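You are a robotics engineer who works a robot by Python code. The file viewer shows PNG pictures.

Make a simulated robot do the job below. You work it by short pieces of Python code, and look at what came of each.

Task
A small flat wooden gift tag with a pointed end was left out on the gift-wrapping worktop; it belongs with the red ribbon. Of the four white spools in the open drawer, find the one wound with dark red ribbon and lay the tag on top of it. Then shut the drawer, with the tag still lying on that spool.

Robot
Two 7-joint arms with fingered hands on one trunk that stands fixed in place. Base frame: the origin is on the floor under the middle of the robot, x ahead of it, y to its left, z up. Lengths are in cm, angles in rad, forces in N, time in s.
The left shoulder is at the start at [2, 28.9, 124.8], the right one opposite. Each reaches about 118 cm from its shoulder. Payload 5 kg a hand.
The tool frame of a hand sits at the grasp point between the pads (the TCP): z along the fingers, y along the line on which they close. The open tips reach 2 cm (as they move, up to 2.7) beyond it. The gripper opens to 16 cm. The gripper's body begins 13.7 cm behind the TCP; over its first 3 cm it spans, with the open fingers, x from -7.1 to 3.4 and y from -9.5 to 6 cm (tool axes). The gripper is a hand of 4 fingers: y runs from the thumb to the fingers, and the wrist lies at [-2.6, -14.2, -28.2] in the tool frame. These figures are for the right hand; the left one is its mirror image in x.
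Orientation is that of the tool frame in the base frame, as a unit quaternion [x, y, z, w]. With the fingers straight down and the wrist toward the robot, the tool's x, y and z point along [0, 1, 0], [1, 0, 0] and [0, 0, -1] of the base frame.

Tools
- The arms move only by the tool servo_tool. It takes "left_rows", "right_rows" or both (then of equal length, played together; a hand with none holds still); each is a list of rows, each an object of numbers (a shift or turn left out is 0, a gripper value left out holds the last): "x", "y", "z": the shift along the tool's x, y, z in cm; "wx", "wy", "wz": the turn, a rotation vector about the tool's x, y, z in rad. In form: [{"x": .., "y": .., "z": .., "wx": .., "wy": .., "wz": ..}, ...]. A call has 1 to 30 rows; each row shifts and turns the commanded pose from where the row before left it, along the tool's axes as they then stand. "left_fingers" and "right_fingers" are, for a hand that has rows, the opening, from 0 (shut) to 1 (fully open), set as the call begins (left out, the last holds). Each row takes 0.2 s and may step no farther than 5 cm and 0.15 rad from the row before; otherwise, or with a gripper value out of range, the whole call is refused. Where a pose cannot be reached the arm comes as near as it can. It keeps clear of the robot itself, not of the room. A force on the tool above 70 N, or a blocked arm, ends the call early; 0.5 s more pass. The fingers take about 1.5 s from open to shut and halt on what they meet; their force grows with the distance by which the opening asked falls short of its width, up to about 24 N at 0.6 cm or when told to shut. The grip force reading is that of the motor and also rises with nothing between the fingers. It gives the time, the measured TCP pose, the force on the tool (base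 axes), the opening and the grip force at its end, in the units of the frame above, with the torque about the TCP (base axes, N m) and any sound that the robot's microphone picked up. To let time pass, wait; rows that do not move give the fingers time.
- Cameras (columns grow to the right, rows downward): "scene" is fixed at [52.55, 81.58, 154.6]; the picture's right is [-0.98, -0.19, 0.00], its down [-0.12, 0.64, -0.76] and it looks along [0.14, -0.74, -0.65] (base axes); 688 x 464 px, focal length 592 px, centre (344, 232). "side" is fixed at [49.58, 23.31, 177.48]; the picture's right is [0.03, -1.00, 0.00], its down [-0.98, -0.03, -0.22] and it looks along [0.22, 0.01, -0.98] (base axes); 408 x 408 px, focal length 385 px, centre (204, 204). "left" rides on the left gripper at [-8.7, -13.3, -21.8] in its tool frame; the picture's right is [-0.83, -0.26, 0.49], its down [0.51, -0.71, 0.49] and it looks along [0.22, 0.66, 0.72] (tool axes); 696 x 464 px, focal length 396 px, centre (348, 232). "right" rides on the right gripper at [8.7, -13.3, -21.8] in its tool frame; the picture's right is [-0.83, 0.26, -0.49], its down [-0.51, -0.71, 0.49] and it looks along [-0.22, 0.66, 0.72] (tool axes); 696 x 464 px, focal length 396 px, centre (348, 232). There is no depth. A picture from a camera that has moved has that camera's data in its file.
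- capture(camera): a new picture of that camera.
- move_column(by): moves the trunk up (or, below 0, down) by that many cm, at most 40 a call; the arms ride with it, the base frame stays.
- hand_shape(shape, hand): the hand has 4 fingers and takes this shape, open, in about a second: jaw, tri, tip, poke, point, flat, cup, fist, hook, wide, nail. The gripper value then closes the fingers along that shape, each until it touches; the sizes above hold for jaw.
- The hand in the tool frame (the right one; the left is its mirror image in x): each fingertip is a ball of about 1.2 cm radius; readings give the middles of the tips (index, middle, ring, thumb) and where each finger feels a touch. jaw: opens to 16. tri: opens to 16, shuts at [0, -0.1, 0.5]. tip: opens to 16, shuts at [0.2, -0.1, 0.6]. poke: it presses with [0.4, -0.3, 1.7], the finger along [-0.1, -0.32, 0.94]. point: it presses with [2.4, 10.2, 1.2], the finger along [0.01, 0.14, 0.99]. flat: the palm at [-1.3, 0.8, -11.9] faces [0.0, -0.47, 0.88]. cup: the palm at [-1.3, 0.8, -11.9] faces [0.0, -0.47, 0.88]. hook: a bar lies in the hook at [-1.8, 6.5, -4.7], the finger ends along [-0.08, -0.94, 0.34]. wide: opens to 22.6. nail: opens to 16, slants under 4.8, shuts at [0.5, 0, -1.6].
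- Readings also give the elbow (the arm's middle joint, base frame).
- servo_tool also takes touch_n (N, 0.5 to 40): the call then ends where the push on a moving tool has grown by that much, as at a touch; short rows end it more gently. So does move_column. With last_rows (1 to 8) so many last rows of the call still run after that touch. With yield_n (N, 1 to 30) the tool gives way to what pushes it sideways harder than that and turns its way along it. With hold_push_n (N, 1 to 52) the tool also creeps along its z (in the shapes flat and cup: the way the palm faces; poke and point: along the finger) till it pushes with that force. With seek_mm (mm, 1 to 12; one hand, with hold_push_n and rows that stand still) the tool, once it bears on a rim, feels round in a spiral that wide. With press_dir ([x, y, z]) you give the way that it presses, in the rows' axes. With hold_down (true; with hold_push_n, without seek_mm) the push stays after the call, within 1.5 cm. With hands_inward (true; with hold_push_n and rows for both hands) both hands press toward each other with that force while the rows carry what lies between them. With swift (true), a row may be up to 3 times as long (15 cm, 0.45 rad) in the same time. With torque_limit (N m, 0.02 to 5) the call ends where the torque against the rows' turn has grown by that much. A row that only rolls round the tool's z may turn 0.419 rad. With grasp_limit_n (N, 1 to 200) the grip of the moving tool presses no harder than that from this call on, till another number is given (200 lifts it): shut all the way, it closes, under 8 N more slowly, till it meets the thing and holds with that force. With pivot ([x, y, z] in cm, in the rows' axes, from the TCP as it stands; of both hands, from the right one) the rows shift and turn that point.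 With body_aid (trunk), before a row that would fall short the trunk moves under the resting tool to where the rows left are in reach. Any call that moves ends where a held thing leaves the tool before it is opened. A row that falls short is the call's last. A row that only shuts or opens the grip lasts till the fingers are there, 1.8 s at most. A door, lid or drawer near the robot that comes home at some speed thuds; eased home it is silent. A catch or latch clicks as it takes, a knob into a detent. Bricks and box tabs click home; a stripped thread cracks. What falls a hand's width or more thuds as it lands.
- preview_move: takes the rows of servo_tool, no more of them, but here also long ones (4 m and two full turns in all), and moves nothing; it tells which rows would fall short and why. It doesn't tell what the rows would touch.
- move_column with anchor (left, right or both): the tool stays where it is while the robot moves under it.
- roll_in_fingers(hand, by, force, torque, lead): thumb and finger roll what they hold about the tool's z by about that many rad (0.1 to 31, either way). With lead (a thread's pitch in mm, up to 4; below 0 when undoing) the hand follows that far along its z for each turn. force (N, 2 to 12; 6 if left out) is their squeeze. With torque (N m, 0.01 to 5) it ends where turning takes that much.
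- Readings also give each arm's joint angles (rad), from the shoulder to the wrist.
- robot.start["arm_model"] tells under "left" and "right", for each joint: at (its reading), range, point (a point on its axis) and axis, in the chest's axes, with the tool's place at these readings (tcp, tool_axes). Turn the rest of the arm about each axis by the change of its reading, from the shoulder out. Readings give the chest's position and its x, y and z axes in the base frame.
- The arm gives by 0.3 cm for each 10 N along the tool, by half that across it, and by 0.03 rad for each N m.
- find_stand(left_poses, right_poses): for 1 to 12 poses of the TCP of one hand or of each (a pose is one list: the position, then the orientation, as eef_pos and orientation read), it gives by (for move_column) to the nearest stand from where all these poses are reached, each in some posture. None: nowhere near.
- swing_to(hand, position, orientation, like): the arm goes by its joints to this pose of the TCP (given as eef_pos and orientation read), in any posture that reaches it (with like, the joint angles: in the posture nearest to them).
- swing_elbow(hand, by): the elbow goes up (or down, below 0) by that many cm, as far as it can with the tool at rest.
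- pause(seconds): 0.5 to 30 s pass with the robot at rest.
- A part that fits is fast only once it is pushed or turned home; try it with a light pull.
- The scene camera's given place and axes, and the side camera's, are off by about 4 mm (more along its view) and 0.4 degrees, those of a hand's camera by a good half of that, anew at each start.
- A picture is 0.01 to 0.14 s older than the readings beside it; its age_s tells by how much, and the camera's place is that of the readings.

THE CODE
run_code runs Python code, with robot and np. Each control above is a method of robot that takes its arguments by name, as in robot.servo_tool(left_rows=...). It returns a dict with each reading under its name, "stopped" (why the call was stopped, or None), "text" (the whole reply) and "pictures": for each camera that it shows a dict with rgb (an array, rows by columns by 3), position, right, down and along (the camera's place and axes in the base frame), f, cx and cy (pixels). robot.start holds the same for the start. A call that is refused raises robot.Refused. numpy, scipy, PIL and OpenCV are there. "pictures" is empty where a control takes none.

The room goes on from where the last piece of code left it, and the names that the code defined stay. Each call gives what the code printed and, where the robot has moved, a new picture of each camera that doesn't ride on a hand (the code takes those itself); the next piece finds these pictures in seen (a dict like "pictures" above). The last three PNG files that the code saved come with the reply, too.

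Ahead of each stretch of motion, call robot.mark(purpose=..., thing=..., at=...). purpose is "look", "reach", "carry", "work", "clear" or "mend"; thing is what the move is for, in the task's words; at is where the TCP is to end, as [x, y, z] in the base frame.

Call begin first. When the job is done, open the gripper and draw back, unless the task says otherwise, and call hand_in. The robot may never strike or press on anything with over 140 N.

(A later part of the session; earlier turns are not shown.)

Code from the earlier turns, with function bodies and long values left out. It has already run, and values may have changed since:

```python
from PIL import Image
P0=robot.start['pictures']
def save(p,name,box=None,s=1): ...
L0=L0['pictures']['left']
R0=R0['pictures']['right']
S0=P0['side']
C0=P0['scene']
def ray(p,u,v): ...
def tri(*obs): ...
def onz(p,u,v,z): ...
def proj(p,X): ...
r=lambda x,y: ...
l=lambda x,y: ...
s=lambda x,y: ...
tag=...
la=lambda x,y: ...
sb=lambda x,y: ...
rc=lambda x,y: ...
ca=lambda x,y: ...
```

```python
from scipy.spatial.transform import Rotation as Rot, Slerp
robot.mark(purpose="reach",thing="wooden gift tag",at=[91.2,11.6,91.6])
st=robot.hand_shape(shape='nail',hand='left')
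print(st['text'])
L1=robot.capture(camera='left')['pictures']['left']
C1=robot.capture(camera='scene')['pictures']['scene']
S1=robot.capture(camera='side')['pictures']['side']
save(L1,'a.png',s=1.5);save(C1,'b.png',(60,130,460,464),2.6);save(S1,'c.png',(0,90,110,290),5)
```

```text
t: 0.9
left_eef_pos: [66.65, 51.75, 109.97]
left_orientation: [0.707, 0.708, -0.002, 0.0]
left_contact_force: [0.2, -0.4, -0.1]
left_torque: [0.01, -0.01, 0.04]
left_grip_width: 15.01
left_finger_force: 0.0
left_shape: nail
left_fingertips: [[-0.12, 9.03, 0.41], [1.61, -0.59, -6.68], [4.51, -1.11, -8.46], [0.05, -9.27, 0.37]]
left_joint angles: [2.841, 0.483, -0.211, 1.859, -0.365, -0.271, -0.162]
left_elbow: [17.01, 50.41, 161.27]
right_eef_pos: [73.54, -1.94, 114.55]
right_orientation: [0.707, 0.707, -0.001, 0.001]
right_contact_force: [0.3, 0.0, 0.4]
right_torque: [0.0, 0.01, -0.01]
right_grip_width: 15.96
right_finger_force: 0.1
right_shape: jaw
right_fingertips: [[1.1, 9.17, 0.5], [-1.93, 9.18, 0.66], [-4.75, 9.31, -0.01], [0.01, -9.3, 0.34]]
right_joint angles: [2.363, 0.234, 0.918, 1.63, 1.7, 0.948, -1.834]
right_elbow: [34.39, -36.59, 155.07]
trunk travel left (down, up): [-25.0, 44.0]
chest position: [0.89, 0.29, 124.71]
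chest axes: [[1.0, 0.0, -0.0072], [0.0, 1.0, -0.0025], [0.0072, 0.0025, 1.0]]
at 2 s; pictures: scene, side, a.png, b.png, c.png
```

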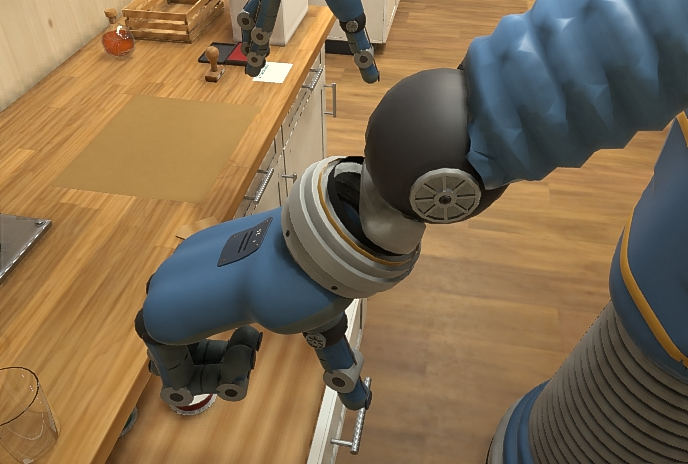

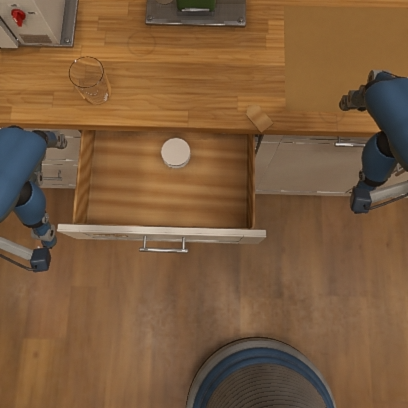

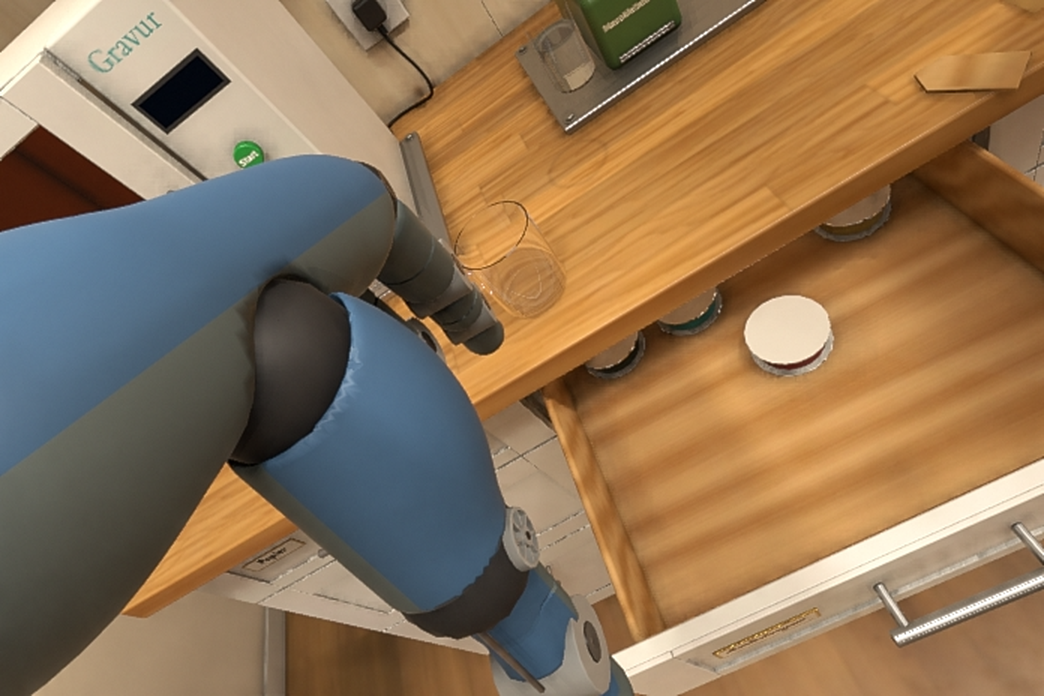

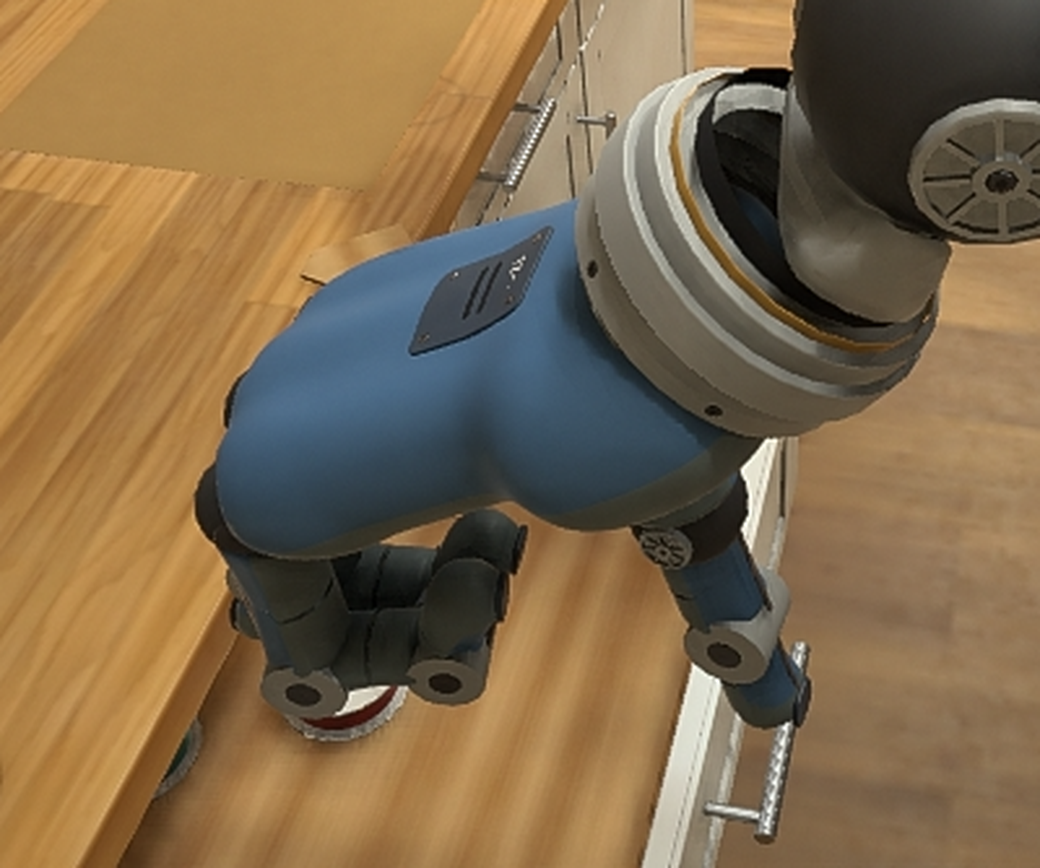

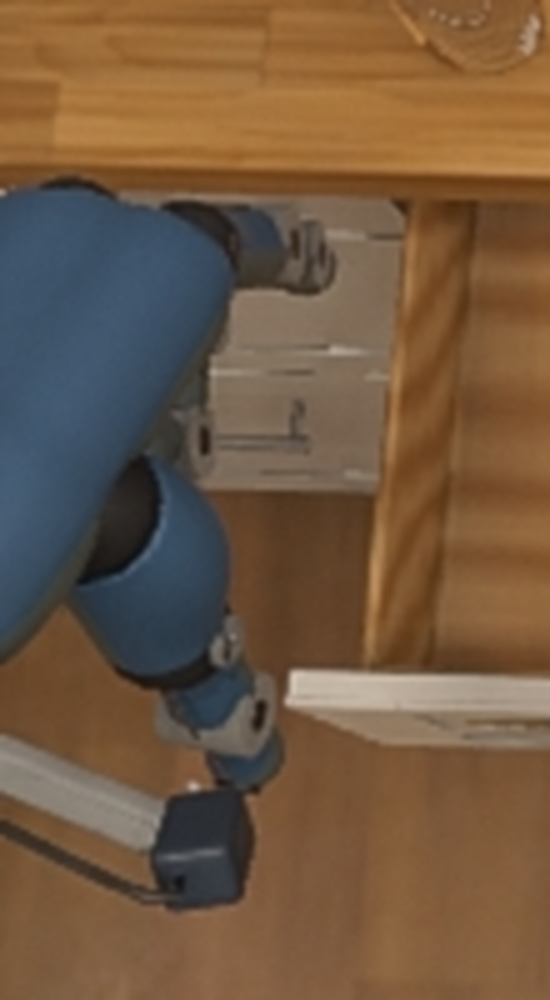

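```python
from scipy.optimize import least_squares
AM=robot.start['arm_model']
def fk(hand,q,st,dz=0):
    m=AM[hand];R=np.eye(3);t=np.zeros(3);pts=[]
    for i in range(7):
        p=np.array(m['point'][i]);a=np.array(m['axis'][i]);a=a/np.linalg.norm(a)
        pts.append(R@p+t)
        Ri=Rot.from_rotvec(a*(q[i]-m['at'][i])).as_matrix()
        t=R@(p-Ri@p)+t;R=R@Ri
    Cx=np.array(st['chest axes']).T;c=np.array(st['chest position'])+[0,0,dz]
    return Cx@(R@np.array(m['tcp'])+t)+c, Cx@R@np.array(m['tool_axes']).T, np.array([Cx@p+c for p in pts])
def ik(hand,pos,Rm,q0,st,dz=0,w=0.02):
    rg=np.array(AM[hand]['range'])
    def f(q):
        p,R,_=fk(hand,q,st,dz)
        return np.r_[(p-pos),30*Rot.from_matrix(R@Rm.T).as_rotvec(),w*(q-q0)]
    s_=least_squares(f,np.clip(q0,rg[:,0]+.03,rg[:,1]-.03),bounds=(rg[:,0]+.02,rg[:,1]-.02))
    return s_.x,np.linalg.norm(f(s_.x)[:6])
print(fk('left',st['left_joint angles'],st)[:2])
R_down=np.array([[0,1,0],[1,0,0],[0,0,-1.]]).T
def ori(yaw,ly=0,lx=0):
    return Rot.from_euler('z',yaw,degrees=True).as_matrix()@R_down@Rot.from_euler('y',ly,degrees=True).as_matrix()@Rot.from_euler('x',lx,degrees=True).as_matrix()
q0=np.array(st['left_joint angles'])
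for ly in (-10,0,10,20):
    Rm=ori(-52,ly);q,e=ik('left',np.array([91.2,11.6,90.2]),Rm,q0,st);print('grasp',ly,Rm[:,2].round(2),q.round(2),round(e,2),fk('left',q,st)[2][[3,5]].round(0).tolist())
qg=ik('left',np.array([91.2,11.6,90.2]),ori(-52),q0,st)[0]
for yaw,ly,lx in [(90,-10,0),(90,-15,0),(80,-15,0),(60,-15,10),(0,0,-25),(0,0,25),(-90,45,0)]:
  for dz in (0,-10):
    Rm=ori(yaw,ly,lx);q,e=ik('left',np.array([86,32.7,77]),Rm,qg,st,dz);print('place',yaw,ly,lx,dz,Rm[:,2].round(2),q.round(2),round(e,2),fk('left',q,st,dz)[2][[3,5]].round(0).tolist())
# hand features in tool frame
Tp=np.array(st['left_eef_pos']);TR=Rot.from_quat(st['left_orientation']).as_matrix()
tool=lambda X:(TR.T@(np.array(X)-Tp)).round(1)
def onx(p,u,v,xt):
    o,d=ray(p,u,v);o=TR.T@(o-Tp);d=TR.T@d;return (o+d*(xt-o[0])/d[0]).round(1)
cb=lambda x,y:(C1,60+x/2.6,130+y/2.6)
print('ring PIP',onx(*cb(302,692),6.3),'ring DIP',onx(*cb(443,682),6),'thumb IP',onx(*cb(722,654),1.4),'thumb MCP',onx(*cb(665,547),1.5))
print('thumb mcp cap',tool(tri((L1,522/1.5,537/1.5),(S1,227/5,90+640/5))[0]),tri((L1,522/1.5,537/1.5),(S1,227/5,90+640/5))[1])
print('thumb ip cap',tool(tri((L1,593/1.5,640/1.5),(S1,258/5,90+715/5))[0]))
```

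```text
(array([ 65.71912745,  51.34031235, 110.54983167]), array([[-0.00264034,  1.00000472,  0.0042788 ],
       [ 1.00000689,  0.00260645,  0.00104917],
       [ 0.0010469 ,  0.00427914, -1.00001808]]))
grasp -10 [-0.14 -0.11 -0.98] [ 1.55  0.02  0.51  0.16  0.12 -1.14 -0.98] 0.28 [[47.0, 28.0, 121.0], [88.0, 27.0, 118.0]]
grasp 0 [ 0.  0. -1.] [ 1.78  0.14  0.57  0.72 -0.07 -0.72 -0.98] 0.0 [[46.0, 33.0, 131.0], [85.0, 24.0, 118.0]]
grasp 10 [ 0.14  0.11 -0.98] [ 1.88  0.16  0.57  0.97 -0.29 -0.46 -0.86] 0.0 [[45.0, 34.0, 136.0], [81.0, 21.0, 118.0]]
grasp 20 [ 0.27  0.21 -0.94] [ 1.97  0.11  0.46  1.15 -0.51 -0.23 -0.63] 0.0 [[44.0, 32.0, 139.0], [77.0, 18.0, 118.0]]
place 90 -10 0 0 [ 0.17 -0.   -0.98] [ 1.6   0.21  0.85  0.94  1.43  1.35 -0.69] 0.0 [[46.0, 36.0, 124.0], [79.0, 18.0, 104.0]]
place 90 -10 0 -10 [ 0.17 -0.   -0.98] [ 1.89 -0.38 -0.45  1.05 -0.16 -0.87  1.95] 0.0 [[43.0, 14.0, 125.0], [79.0, 18.0, 104.0]]
place 90 -15 0 0 [ 0.26 -0.   -0.97] [ 1.66  0.22  0.75  1.05  1.43  1.27 -0.54] 0.0 [[46.0, 36.0, 126.0], [76.0, 18.0, 104.0]]
place 90 -15 0 -10 [ 0.26 -0.   -0.97] [ 1.94 -0.38 -0.37  1.16 -0.3  -0.75  2.11] 0.0 [[42.0, 13.0, 127.0], [76.0, 18.0, 104.0]]
place 80 -15 0 0 [ 0.25 -0.04 -0.97] [ 1.73  0.24  0.64  1.18  1.4   1.11 -0.58] 0.0 [[46.0, 37.0, 129.0], [74.0, 20.0, 104.0]]
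place 80 -15 0 -10 [ 0.25 -0.04 -0.97] [ 1.99 -0.38 -0.36  1.28 -0.34 -0.56  2.01] 0.0 [[42.0, 13.0, 129.0], [74.0, 20.0, 104.0]]
place 60 -15 10 0 [ 0.13 -0.28 -0.95] [ 1.83 -0.31 -0.5   1.28  0.74 -0.26  0.69] 0.0 [[44.0, 17.0, 133.0], [72.0, 30.0, 106.0]]
place 60 -15 10 -10 [ 0.13 -0.28 -0.95] [ 2.01 -0.32 -0.49  1.37  0.67 -0.34  0.71] 0.0 [[42.0, 16.0, 130.0], [72.0, 30.0, 106.0]]
place 0 0 -25 0 [ 0.42  0.   -0.91] [ 1.73  0.59  0.58  1.57 -0.06  0.72 -0.76] 0.0 [[40.0, 52.0, 128.0], [61.0, 35.0, 97.0]]
place 0 0 -25 -10 [ 0.42  0.   -0.91] [ 1.97  0.57  0.47  1.69  0.07  0.68 -0.78] 0.0 [[39.0, 52.0, 127.0], [61.0, 35.0, 97.0]]
place 0 0 25 0 [-0.42  0.   -0.91] [ 1.63  0.11  0.13  0.53 -0.15 -0.9  -0.04] 0.0 [[47.0, 33.0, 124.0], [85.0, 35.0, 109.0]]
place 0 0 25 -10 [-0.42  0.   -0.91] [ 1.82  0.11  0.09  0.67 -0.12 -0.94 -0.04] 0.0 [[46.0, 34.0, 122.0], [85.0, 35.0, 109.0]]
place -90 45 0 0 [ 0.71  0.   -0.71] [ 1.38  0.84  1.25  1.28 -0.46 -0.33 -2.32] 0.0 [[33.0, 60.0, 118.0], [68.0, 47.0, 99.0]]
place -90 45 0 -10 [ 0.71  0.   -0.71] [ 1.64  0.88  1.08  1.4  -0.51 -0.34 -2.14] 0.0 [[33.0, 61.0, 115.0], [68.0, 47.0, 99.0]]
ring PIP [ 6.3  3.7 -5. ] ring DIP [ 6.  -0.8 -6.3] thumb IP [ 1.4 -8.1 -3.2] thumb MCP [ 1.5 -6.4 -8.3]
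thumb mcp cap [-3.4 -7.  -8.6] [0.09, 0.09]
thumb ip cap [-2.7 -8.7 -4. ]
at 2 s; pictures: none, as the robot has not moved
```

```python
from scipy.interpolate import CubicSpline, PchipInterpolator
def pose(st,h='left'): return np.array(st[h+'_eef_pos'],float),Rot.from_quat(st[h+'_orientation']).as_matrix()
def rows_from(poses):
    out=[]
    for (p0,R0_),(p1,R1_) in zip(poses[:-1],poses[1:]):
        d=R0_.T@(p1-p0);w=Rot.from_matrix(R0_.T@R1_).as_rotvec()
        out.append(dict(x=float(d[0]),y=float(d[1]),z=float(d[2]),wx=float(w[0]),wy=float(w[1]),wz=float(w[2])))
    return out
def path(way,vmax=4.0,wmax=0.13,ease=True,n=None):
    Ps=np.array([w[0] for w in way],float);Rs=Rot.from_matrix([w[1] for w in way])
    seg=[max(np.linalg.norm(Ps[i+1]-Ps[i])/vmax,(Rs[i].inv()*Rs[i+1]).magnitude()/wmax,1e-3) for i in range(len(way)-1)]
    T=np.r_[0,np.cumsum(seg)]
    fp=PchipInterpolator(T,Ps) if len(way)>2 else (lambda t:Ps[0]+(Ps[1]-Ps[0])*t/T[-1])
    fr=Slerp(T,Rs)
    if n is None: n=int(np.ceil(T[-1]))+(2 if ease else 0)
    v=np.ones(n)
    if ease and n>=4: v[[0,-1]]=0.35; v[[1,-2]]=0.75
    ts=np.clip(np.r_[0,np.cumsum(v)]/v.sum()*T[-1],0,T[-1])
    return [(np.array(fp(t)),fr(t).as_matrix()) for t in ts]
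def chk(rows): return len(rows),round(max(np.linalg.norm([r_['x'],r_['y'],r_['z']]) for r_ in rows),2),round(max(np.linalg.norm([r_['wx'],r_['wy'],r_['wz']]) for r_ in rows),3)
def brief(st,h='left'):
    for k in ['stopped','t']+[h+'_'+x for x in ['eef_pos','orientation','contact_force','torque','grip_width','finger_force','fingertips','joint angles','elbow']]+['chest position']: print(k,st.get(k))
u=np.array([0.791,0.612,0]);yaw_g=np.degrees(np.arctan2(u[1],u[0]))-90
G=np.array([94.45,14.04,0])-3.1*u
print(G,yaw_g)
Rg=ori(yaw_g)
way=[pose(st),(np.array([85,22,102.]),ori(yaw_g*0.8)),(np.r_[G[:2],94.5],Rg)]
rows=rows_from(path(way));print(chk(rows))
print(robot.preview_move(left_rows=rows+[dict(z=4.5)])['text'])
```

```text
[91.9979 12.1428  0.    ] -52.270730110511295
(15, np.float64(3.94), np.float64(0.077))
every row is in reach
left fingertips at the last pose, as now bent (base frame): [[97.4, 4.7, 89.7], [92.8, 13.3, 97.5], [94.8, 15.5, 98.8], [86.2, 19.3, 89.8]]
at 4 s; pictures: scene, side
```

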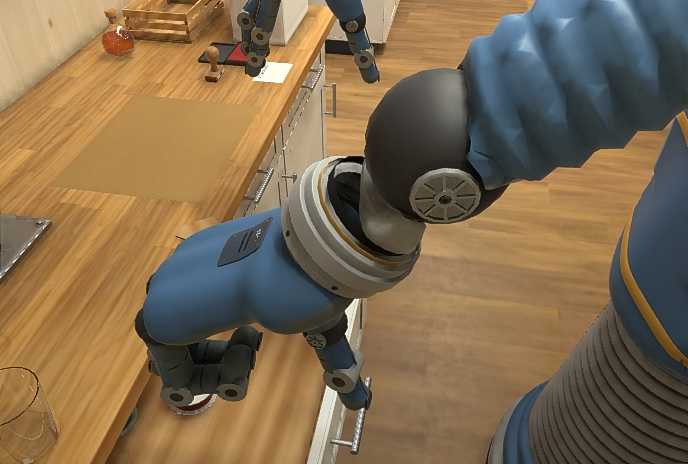

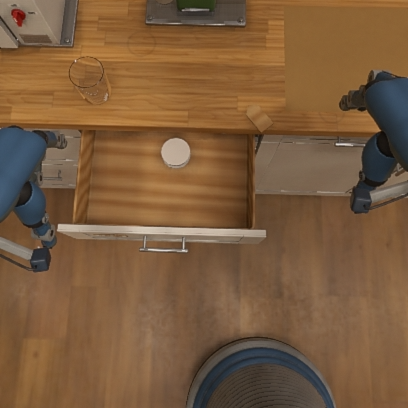

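```python
for yw,ly in [(85,-13),(80,-15)]:
    w2=[pose(st),(np.r_[G[:2],94.5],Rg),(np.r_[G[:2],90],Rg),(np.r_[G[:2],95],Rg)]
    w2+=path([w2[-1],(np.array([82,28,96.]),ori(yw*0.7,ly*0.7)),(np.array([81.5,32.7,90.]),ori(yw,ly)),(np.array([85.5,32.7,77.]),ori(yw,ly))],ease=False,n=20)[1:]
    print(robot.preview_move(left_rows=rows_from(w2))['text'])
```

```text
every row is in reach
left fingertips at the last pose, as now bent (base frame): [[86.5, 41.6, 76.8], [82.2, 32.3, 84.0], [79.0, 32.0, 84.6], [84.7, 23.2, 76.8]]
every row is in reach
left fingertips at the last pose, as now bent (base frame): [[87.2, 41.5, 76.8], [81.9, 32.6, 83.9], [78.7, 32.6, 84.4], [83.9, 23.4, 76.8]]
at 7 s; pictures: scene, side
```

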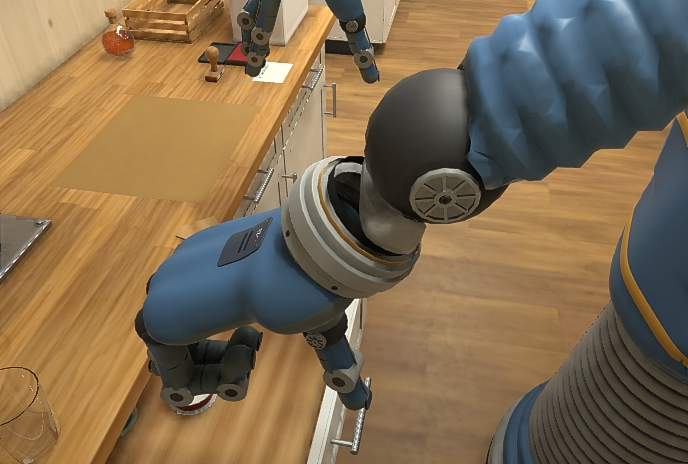

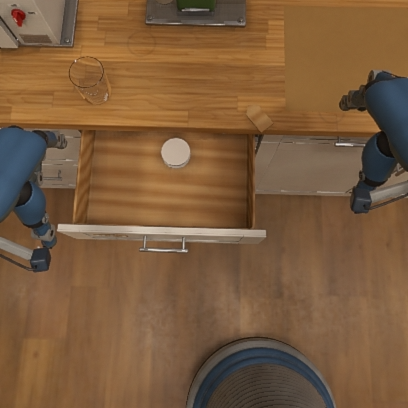

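```python
robot.mark(purpose="reach",thing="wooden gift tag",at=[92.0,12.1,93.5])
way=[pose(st),(np.array([85,22,102.]),ori(yaw_g*0.8)),(np.r_[G[:2],93.5],Rg)]
rows=rows_from(path(way))
st=robot.servo_tool(left_rows=rows,left_fingers=0.3)
brief(st)
cap=lambda c:robot.capture(camera=c)['pictures'][c]
L2,R2,C2,S2=cap('left'),cap('right'),cap('scene'),cap('side')
st2=st
save(L2,'a.png',s=1.5);save(R2,'b.png',s=1.5)
```

```text
stopped None
t 10.6
left_eef_pos [92.11, 11.99, 93.48]
left_orientation [0.946, 0.324, -0.001, -0.001]
left_contact_force [-0.6, -0.5, -0.4]
left_torque [0.01, -0.01, 0.01]
left_grip_width 4.83
left_finger_force 0.1
left_fingertips [[-0.35, 3.65, -1.49], [1.6, -0.53, -7.24], [4.48, -1.06, -8.63], [-0.34, -3.78, -1.74]]
left_joint angles [1.805, 0.197, 0.745, 0.749, -0.319, -0.764, -0.855]
left_elbow [45.69, 35.29, 132.65]
chest position [1.04, 0.07, 124.76]
at 11 s; pictures: scene, side, a.png, b.png
```

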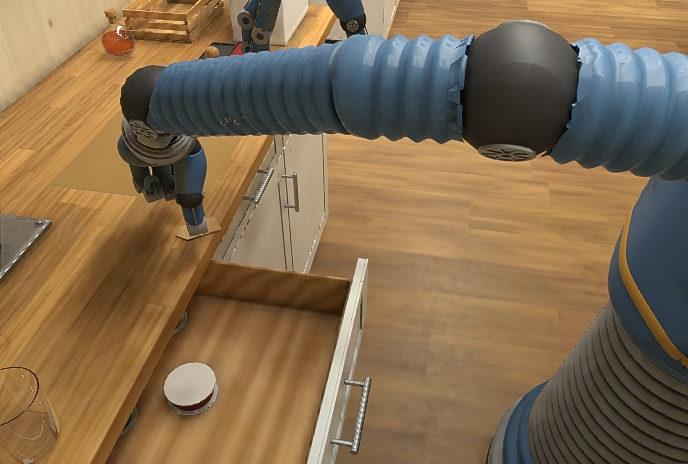

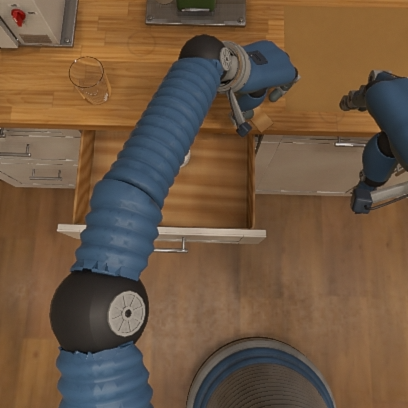

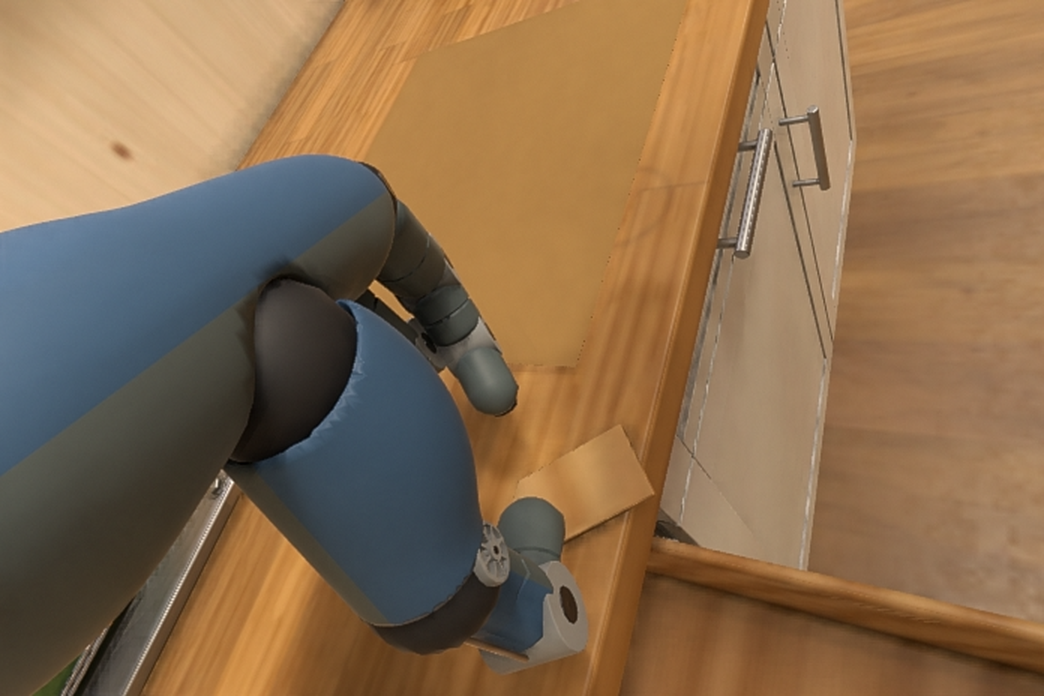

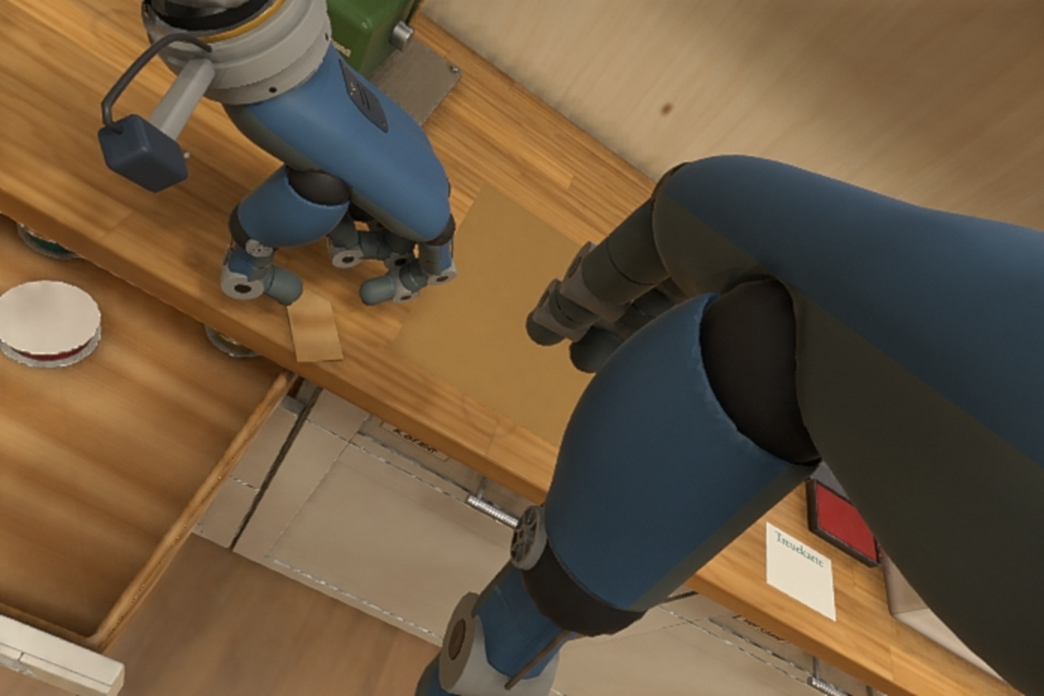

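```python
from PIL import ImageDraw
def overlay(p,name,box,s_,pts=(),circles=(),polys=()):
    im=Image.fromarray(np.asarray(p['rgb']).astype(np.uint8)).crop(box);im=im.resize((int(im.width*s_),int(im.height*s_)),Image.LANCZOS)
    d=ImageDraw.Draw(im);f=lambda X:tuple((proj(p,X)-np.array(box[:2]))*s_)
    for X in pts:
        x,y=f(X);d.ellipse([x-3,y-3,x+3,y+3],outline=(255,0,0))
    for X,r_ in circles:
        x,y=f(X);rr=r_*p['f']/((np.array(X)-p['position'])@p['along'])*s_;d.ellipse([x-rr,y-rr,x+rr,y+rr],outline=(0,255,0))
    for P in polys: d.line([f(X) for X in P],fill=(0,255,255))
    im.save(name)
Tp,TR=pose(st)
tips=[Tp+TR@np.array(t) for t in st['left_fingertips']]
tagp=[tri(*tag[k][:2])[0] for k in ('tip','shL','bL','bR','shR')]
overlay(L2,'a.png',(290,210,450,400),6,tagp,[(t,1.2) for t in tips])
overlay(R2,'b.png',(135,140,315,255),7,tagp,[(t,1.2) for t in tips])
overlay(C2,'c.png',(115,140,245,260),8,tagp,[(t,1.2) for t in tips])
```

```text
at 11 s; pictures: a.png, b.png, c.png
```

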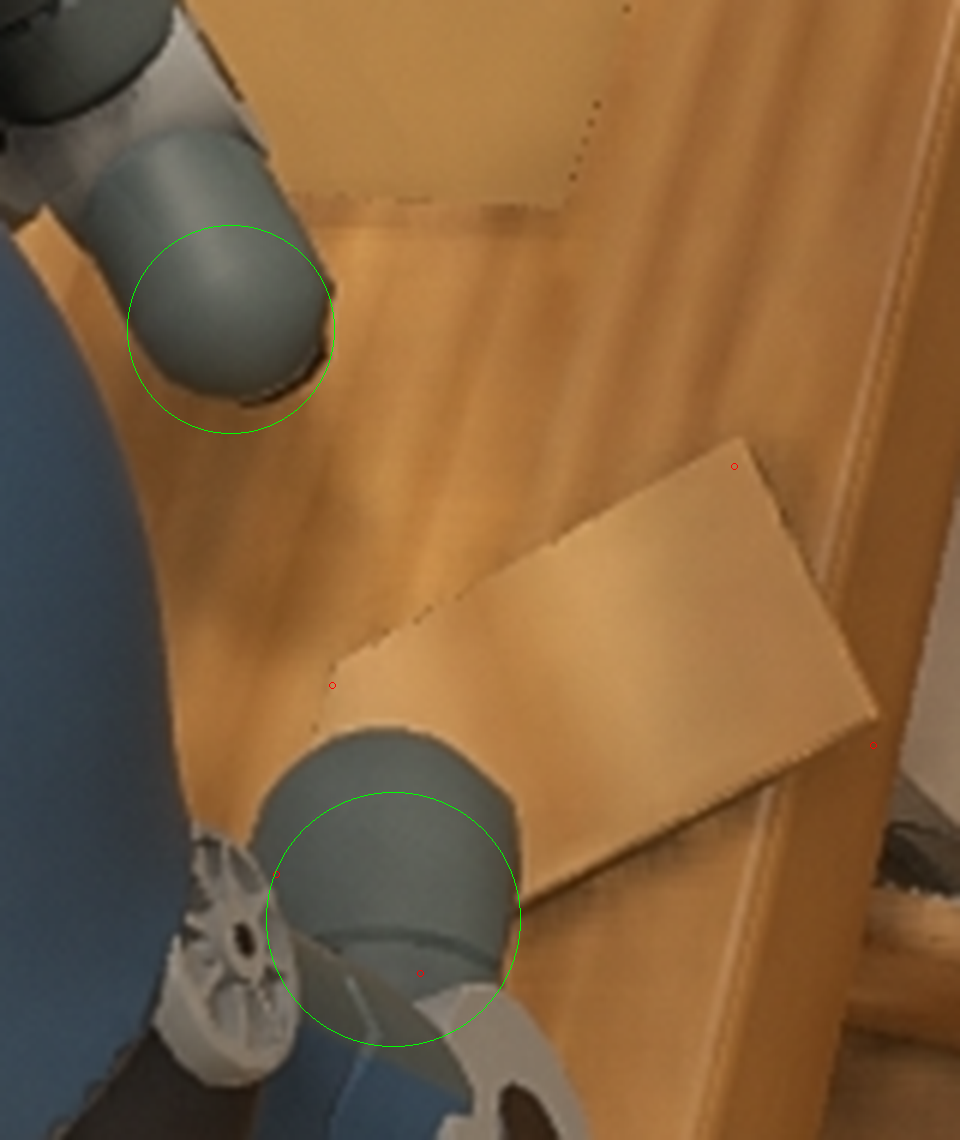

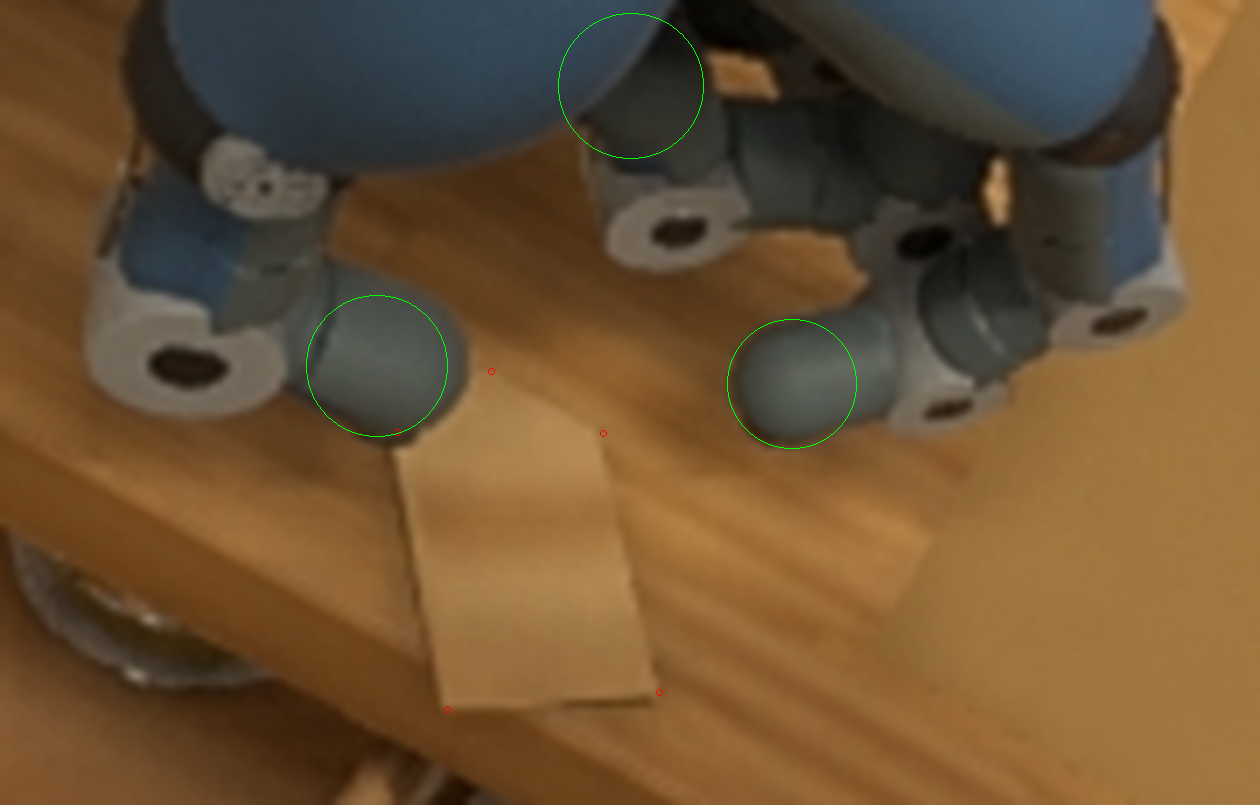

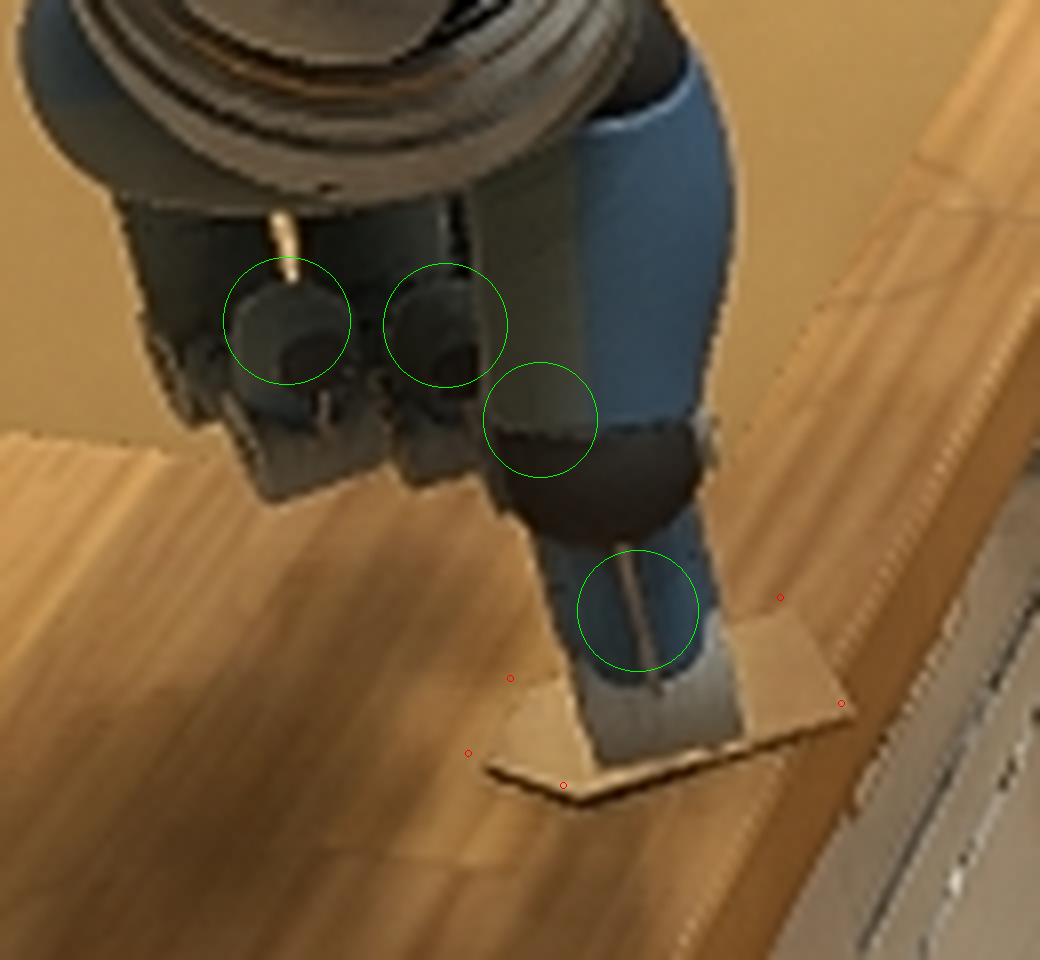

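```python
l2=lambda x,y:(L2,290+x/6,210+y/6)
r2=lambda x,y:(R2,135+x/7,140+y/7)
c2=lambda x,y:(C2,115+x/8,140+y/8)
camof={id(L0):0,id(L1):0,id(L2):0,id(R0):1,id(R2):1,id(S0):2,id(S1):2,id(S2):2,id(C0):3,id(C1):3,id(C2):3}
feat={
'tip':[r(420,228),l(172,415),c2(485,765)],
'shL':[r(260,335),l(268,540),s(824,296),c2(582,796),r2(397,450)],
'bL':[r(347,808),l(992,528),s(886,368),l2(879,715),r2(443,709),c2(855,712)],
'bR':[r(710,775),l(1105,230),s(932,331),l2(741,436),r2(658,698)],
'shR':[r(612,340),l(385,268),l2(333,664),r2(600,435)],
'spool':[(L0,370+778/5,110+550/5),(R0,250/8,130+659/8),s(543,447),ca(241,216)],
'hl':[la(868,545),sb(472,224),ca(897,488)],
'pl':[la(824,403),sb(502,157),ca(808,443)],
'grain':[(L0,370+708/5,110+75/5),(R0,715/8,130+92/8),s(593,286)],
}
known=[(tips[0],l2(228,302)),(tips[0],r2(797,381))]
def corr(p,e):
    B=np.array([p['right'],p['down'],p['along']]).T
    B2=B@Rot.from_rotvec(e[3:]).as_matrix()
    return dict(p,position=p['position']+B@e[:3],right=B2[:,0],down=B2[:,1],along=B2[:,2])
names=list(feat)
sig=np.array([[.2]*3+[.004]*3]*2+[[.35]*3+[.006]*3]*2)
def res(x):
    E=x[:24].reshape(4,6);X=x[24:].reshape(-1,3);o=[(E/sig).ravel()]
    for k,Xk in zip(names,X):
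        for p,a,b in feat[k]: o.append((proj(corr(p,E[camof[id(p)]]),Xk)-[a,b])/0.7)
    for Xk,(p,a,b) in known: o.append((proj(corr(p,E[camof[id(p)]]),Xk)-[a,b])/0.8)
    return np.concatenate(o)
sol=least_squares(res,np.r_[np.zeros(24),np.concatenate([tri(*feat[k])[0] for k in names])])
E=sol.x[:24].reshape(4,6);XX=dict(zip(names,sol.x[24:].reshape(-1,3)))
print(E.round(3),np.abs(sol.fun).max(),np.sqrt((sol.fun**2).mean()))
for k in names: print(k,XX[k].round(2),(TR.T@(XX[k]-Tp)).round(2))
```

```text
[[ 0.025  0.322 -0.128  0.001  0.001 -0.002]
 [-0.012  0.032 -0.01   0.001  0.    -0.004]
 [-0.133 -0.029  0.016  0.    -0.004  0.   ]
 [ 0.059 -0.062 -0.129  0.002 -0.002 -0.002]] 2.100614959848396 0.47754974288383467
tip [94.29 14.01 90.02] [ 2.96 -0.24  3.45]
shL [91.9 14.6 90. ] [ 1.43 -2.18  3.48]
bL [87.23 10.99 90.06] [-4.46 -2.19  3.43]
bR [89.69  7.97 90.15] [-4.37  1.7   3.33]
shR [94.39 11.63 90.08] [1.58 1.69 3.39]
spool [86.44 32.69 76.62] [  8.23 -19.79  16.9 ]
hl [59.02 40.44 79.34] [ -8.68 -42.73  14.26]
pl [62.4  39.32 79.16] [ -6.7  -39.77  14.42]
grain [92.36 28.92 89.76] [ 10.58 -13.22   3.74]
at 11 s; pictures: none, as the robot has not moved
```

```python
robot.mark(purpose="reach",thing="wooden gift tag",at=[92.0,12.3,89.5])
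st=robot.servo_tool(left_rows=[dict(x=0.05,y=-0.15,z=1.2),dict(x=0.05,y=-0.1,z=1.2),dict(z=0.6),dict(z=0.25)],touch_n=3)
brief(st)
L3,R3=cap('left'),cap('right')
Tp,TR=pose(st);tips=[Tp+TR@np.array(t) for t in st['left_fingertips']]
tagp=[XX[k] for k in ('tip','shL','bL','bR','shR')]
overlay(corr(L3,E[0]),'a.png',(290,210,450,400),6,tagp)
overlay(corr(R3,E[1]),'b.png',(135,150,315,265),7,tagp)
```

```text
stopped None
t 12.4
left_eef_pos [92.17, 12.14, 90.08]
left_orientation [0.946, 0.324, -0.001, 0.001]
left_contact_force [-0.4, 0.5, -0.1]
left_torque [0.03, 0.02, -0.02]
left_grip_width 4.83
left_finger_force 0.1
left_fingertips [[-0.35, 3.65, -1.49], [1.6, -0.53, -7.24], [4.48, -1.06, -8.63], [-0.34, -3.78, -1.74]]
left_joint angles [1.763, 0.199, 0.747, 0.745, -0.316, -0.728, -0.881]
left_elbow [46.04, 35.53, 130.74]
chest position [1.06, 0.06, 124.76]
at 12 s; pictures: scene, side, a.png, b.png
```

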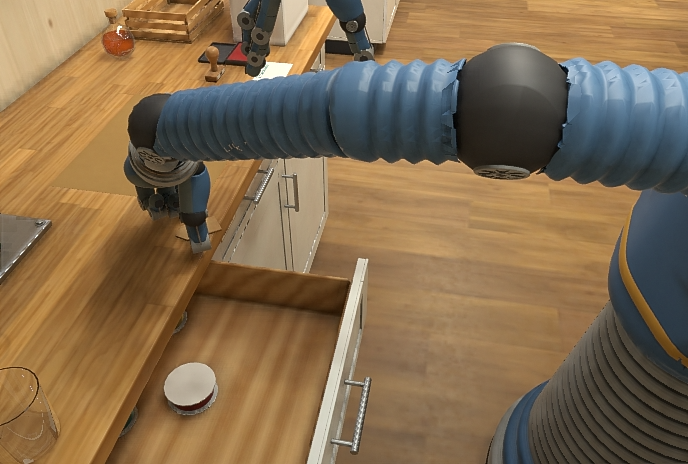

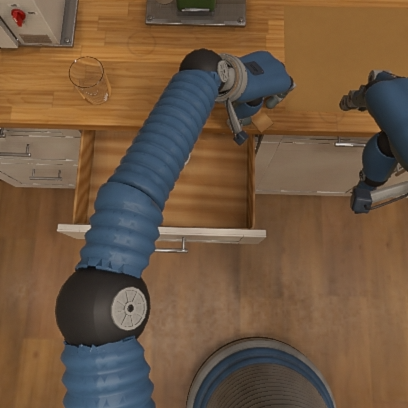

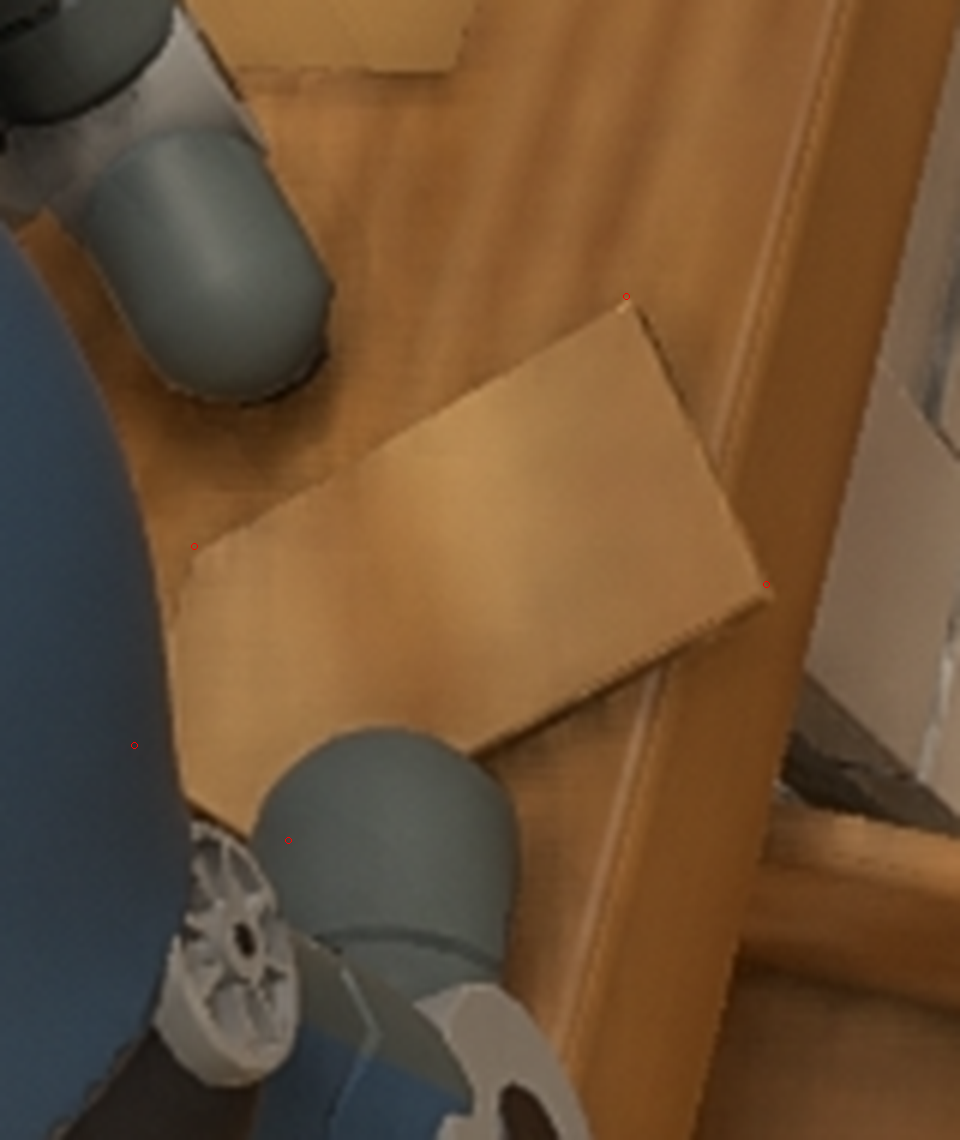

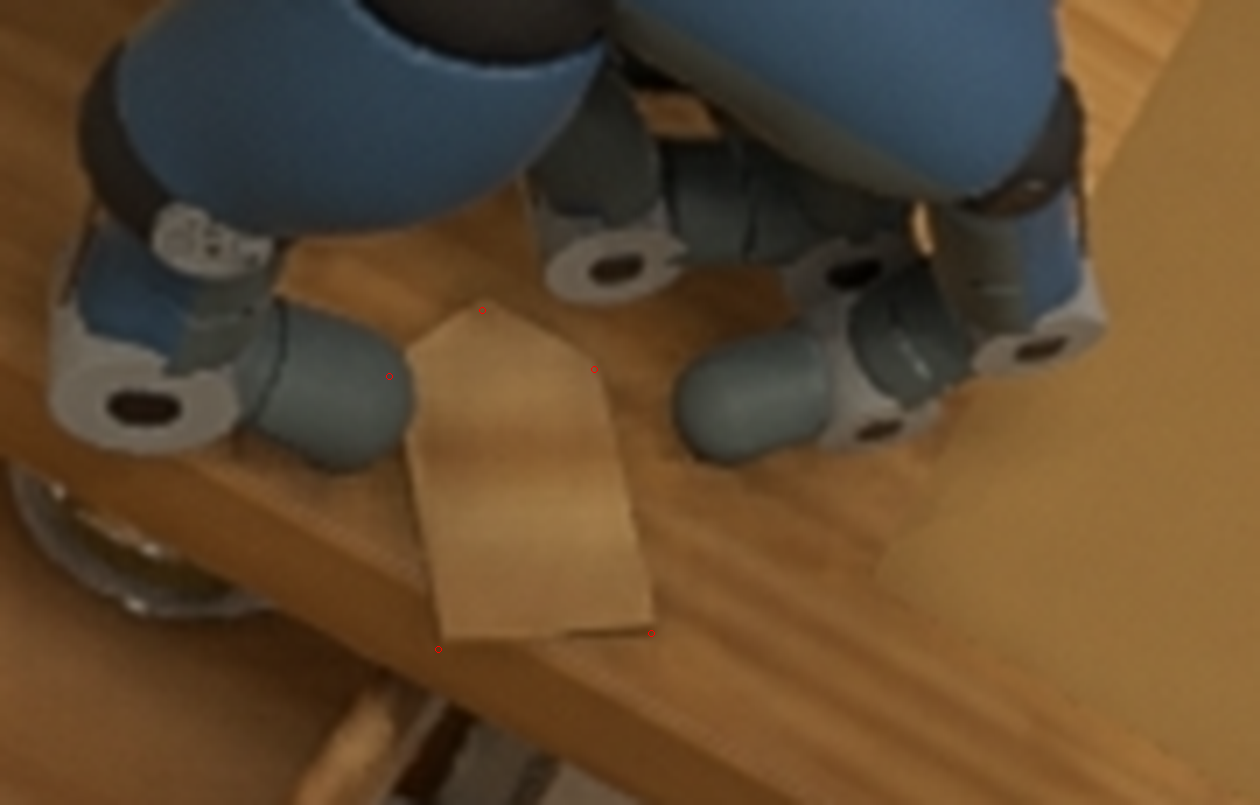

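```python
st=robot.servo_tool(left_rows=[dict(y=-0.1),{},{},{},{}],hold_push_n=3)
brief(st);print(st['text'][-300:])
z_touch=st['left_eef_pos'][2]
if 88.8<z_touch<89.85:
    st=robot.servo_tool(left_rows=[{},{},{},{}],left_fingers=0,grasp_limit_n=5,hold_push_n=3)
    print(st['text'])
L4,R4=cap('left'),cap('right')
overlay(corr(L4,E[0]),'a.png',(290,210,450,400),6,tagp)
overlay(corr(R4,E[1]),'b.png',(135,150,315,265),7,tagp)
```

```text
stopped None
t 13.7
left_eef_pos [92.1, 12.22, 89.82]
left_orientation [0.946, 0.324, 0.001, 0.002]
left_contact_force [-1.0, 1.7, 3.2]
left_torque [-0.1, -0.02, -0.01]
left_grip_width 4.85
left_finger_force 0.0
left_fingertips [[-0.39, 3.63, -1.6], [1.6, -0.53, -7.24], [4.48, -1.06, -8.63], [-0.34, -3.78, -1.74]]
left_joint angles [1.759, 0.204, 0.749, 0.752, -0.314, -0.719, -0.887]
left_elbow [45.78, 35.31, 130.94]
chest position [1.01, 0.06, 124.76]
0.232, 0.92, 1.635, 1.698, 0.951, -1.827]
right_elbow: [34.1, -36.86, 154.94]
left joints allow a turn about the tool's z of: [0.175, -1.571]
trunk travel left (down, up): [-25.0, 44.0]
chest position: [1.01, 0.06, 124.76]
chest axes: [[1.0, 0.0, -0.0091], [0.0, 1.0, -0.0006], [0.0091, 0.0006, 1.0]]
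t: 15.6
left_eef_pos: [92.09, 12.2, 89.85]
left_orientation: [0.946, 0.325, 0.001, 0.002]
left_contact_force: [1.2, -0.9, 2.3]
left_mean force: [0.39, -0.6, 3.05]
left_torque: [-0.09, 0.01, 0.02]
left_grip_width: 3.17
left_finger_force: 5.4
left_shape: nail
left_fingertips: [[-0.58, 2.78, -1.51], [1.61, -0.48, -8.64], [4.46, -0.87, -9.93], [-0.32, -3.0, -1.71]]
left_touch: [[-0.22, 2.01, -0.33], -, -, [0.44, -2.07, -0.33]]
left_joint angles: [1.761, 0.204, 0.749, 0.754, -0.314, -0.719, -0.885]
left_elbow: [45.78, 35.31, 130.94]
right_eef_pos: [73.65, -2.0, 114.65]
right_orientation: [0.707, 0.707, -0.001, 0.001]
right_contact_force: [-0.7, 0.2, -0.5]
right_mean force: [0.22, 0.11, -0.25]
right_torque: [0.01, -0.01, 0.02]
right_grip_width: 15.96
right_finger_force: 0.1
right_shape: jaw
right_fingertips: [[1.1, 9.17, 0.5], [-1.93, 9.18, 0.66], [-4.75, 9.31, -0.01], [0.01, -9.3, 0.34]]
right_joint angles: [2.368, 0.232, 0.92, 1.635, 1.698, 0.951, -1.827]
right_elbow: [34.1, -36.86, 154.94]
left joints allow a turn about the tool's z of: [0.175, -1.571]
trunk travel left (down, up): [-25.0, 44.0]
chest position: [1.03, 0.05, 124.76]
chest axes: [[1.0, 0.0, -0.0093], [0.0, 1.0, -0.0005], [0.0093, 0.0005, 1.0]]
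at 16 s; pictures: scene, side, a.png, b.png
```

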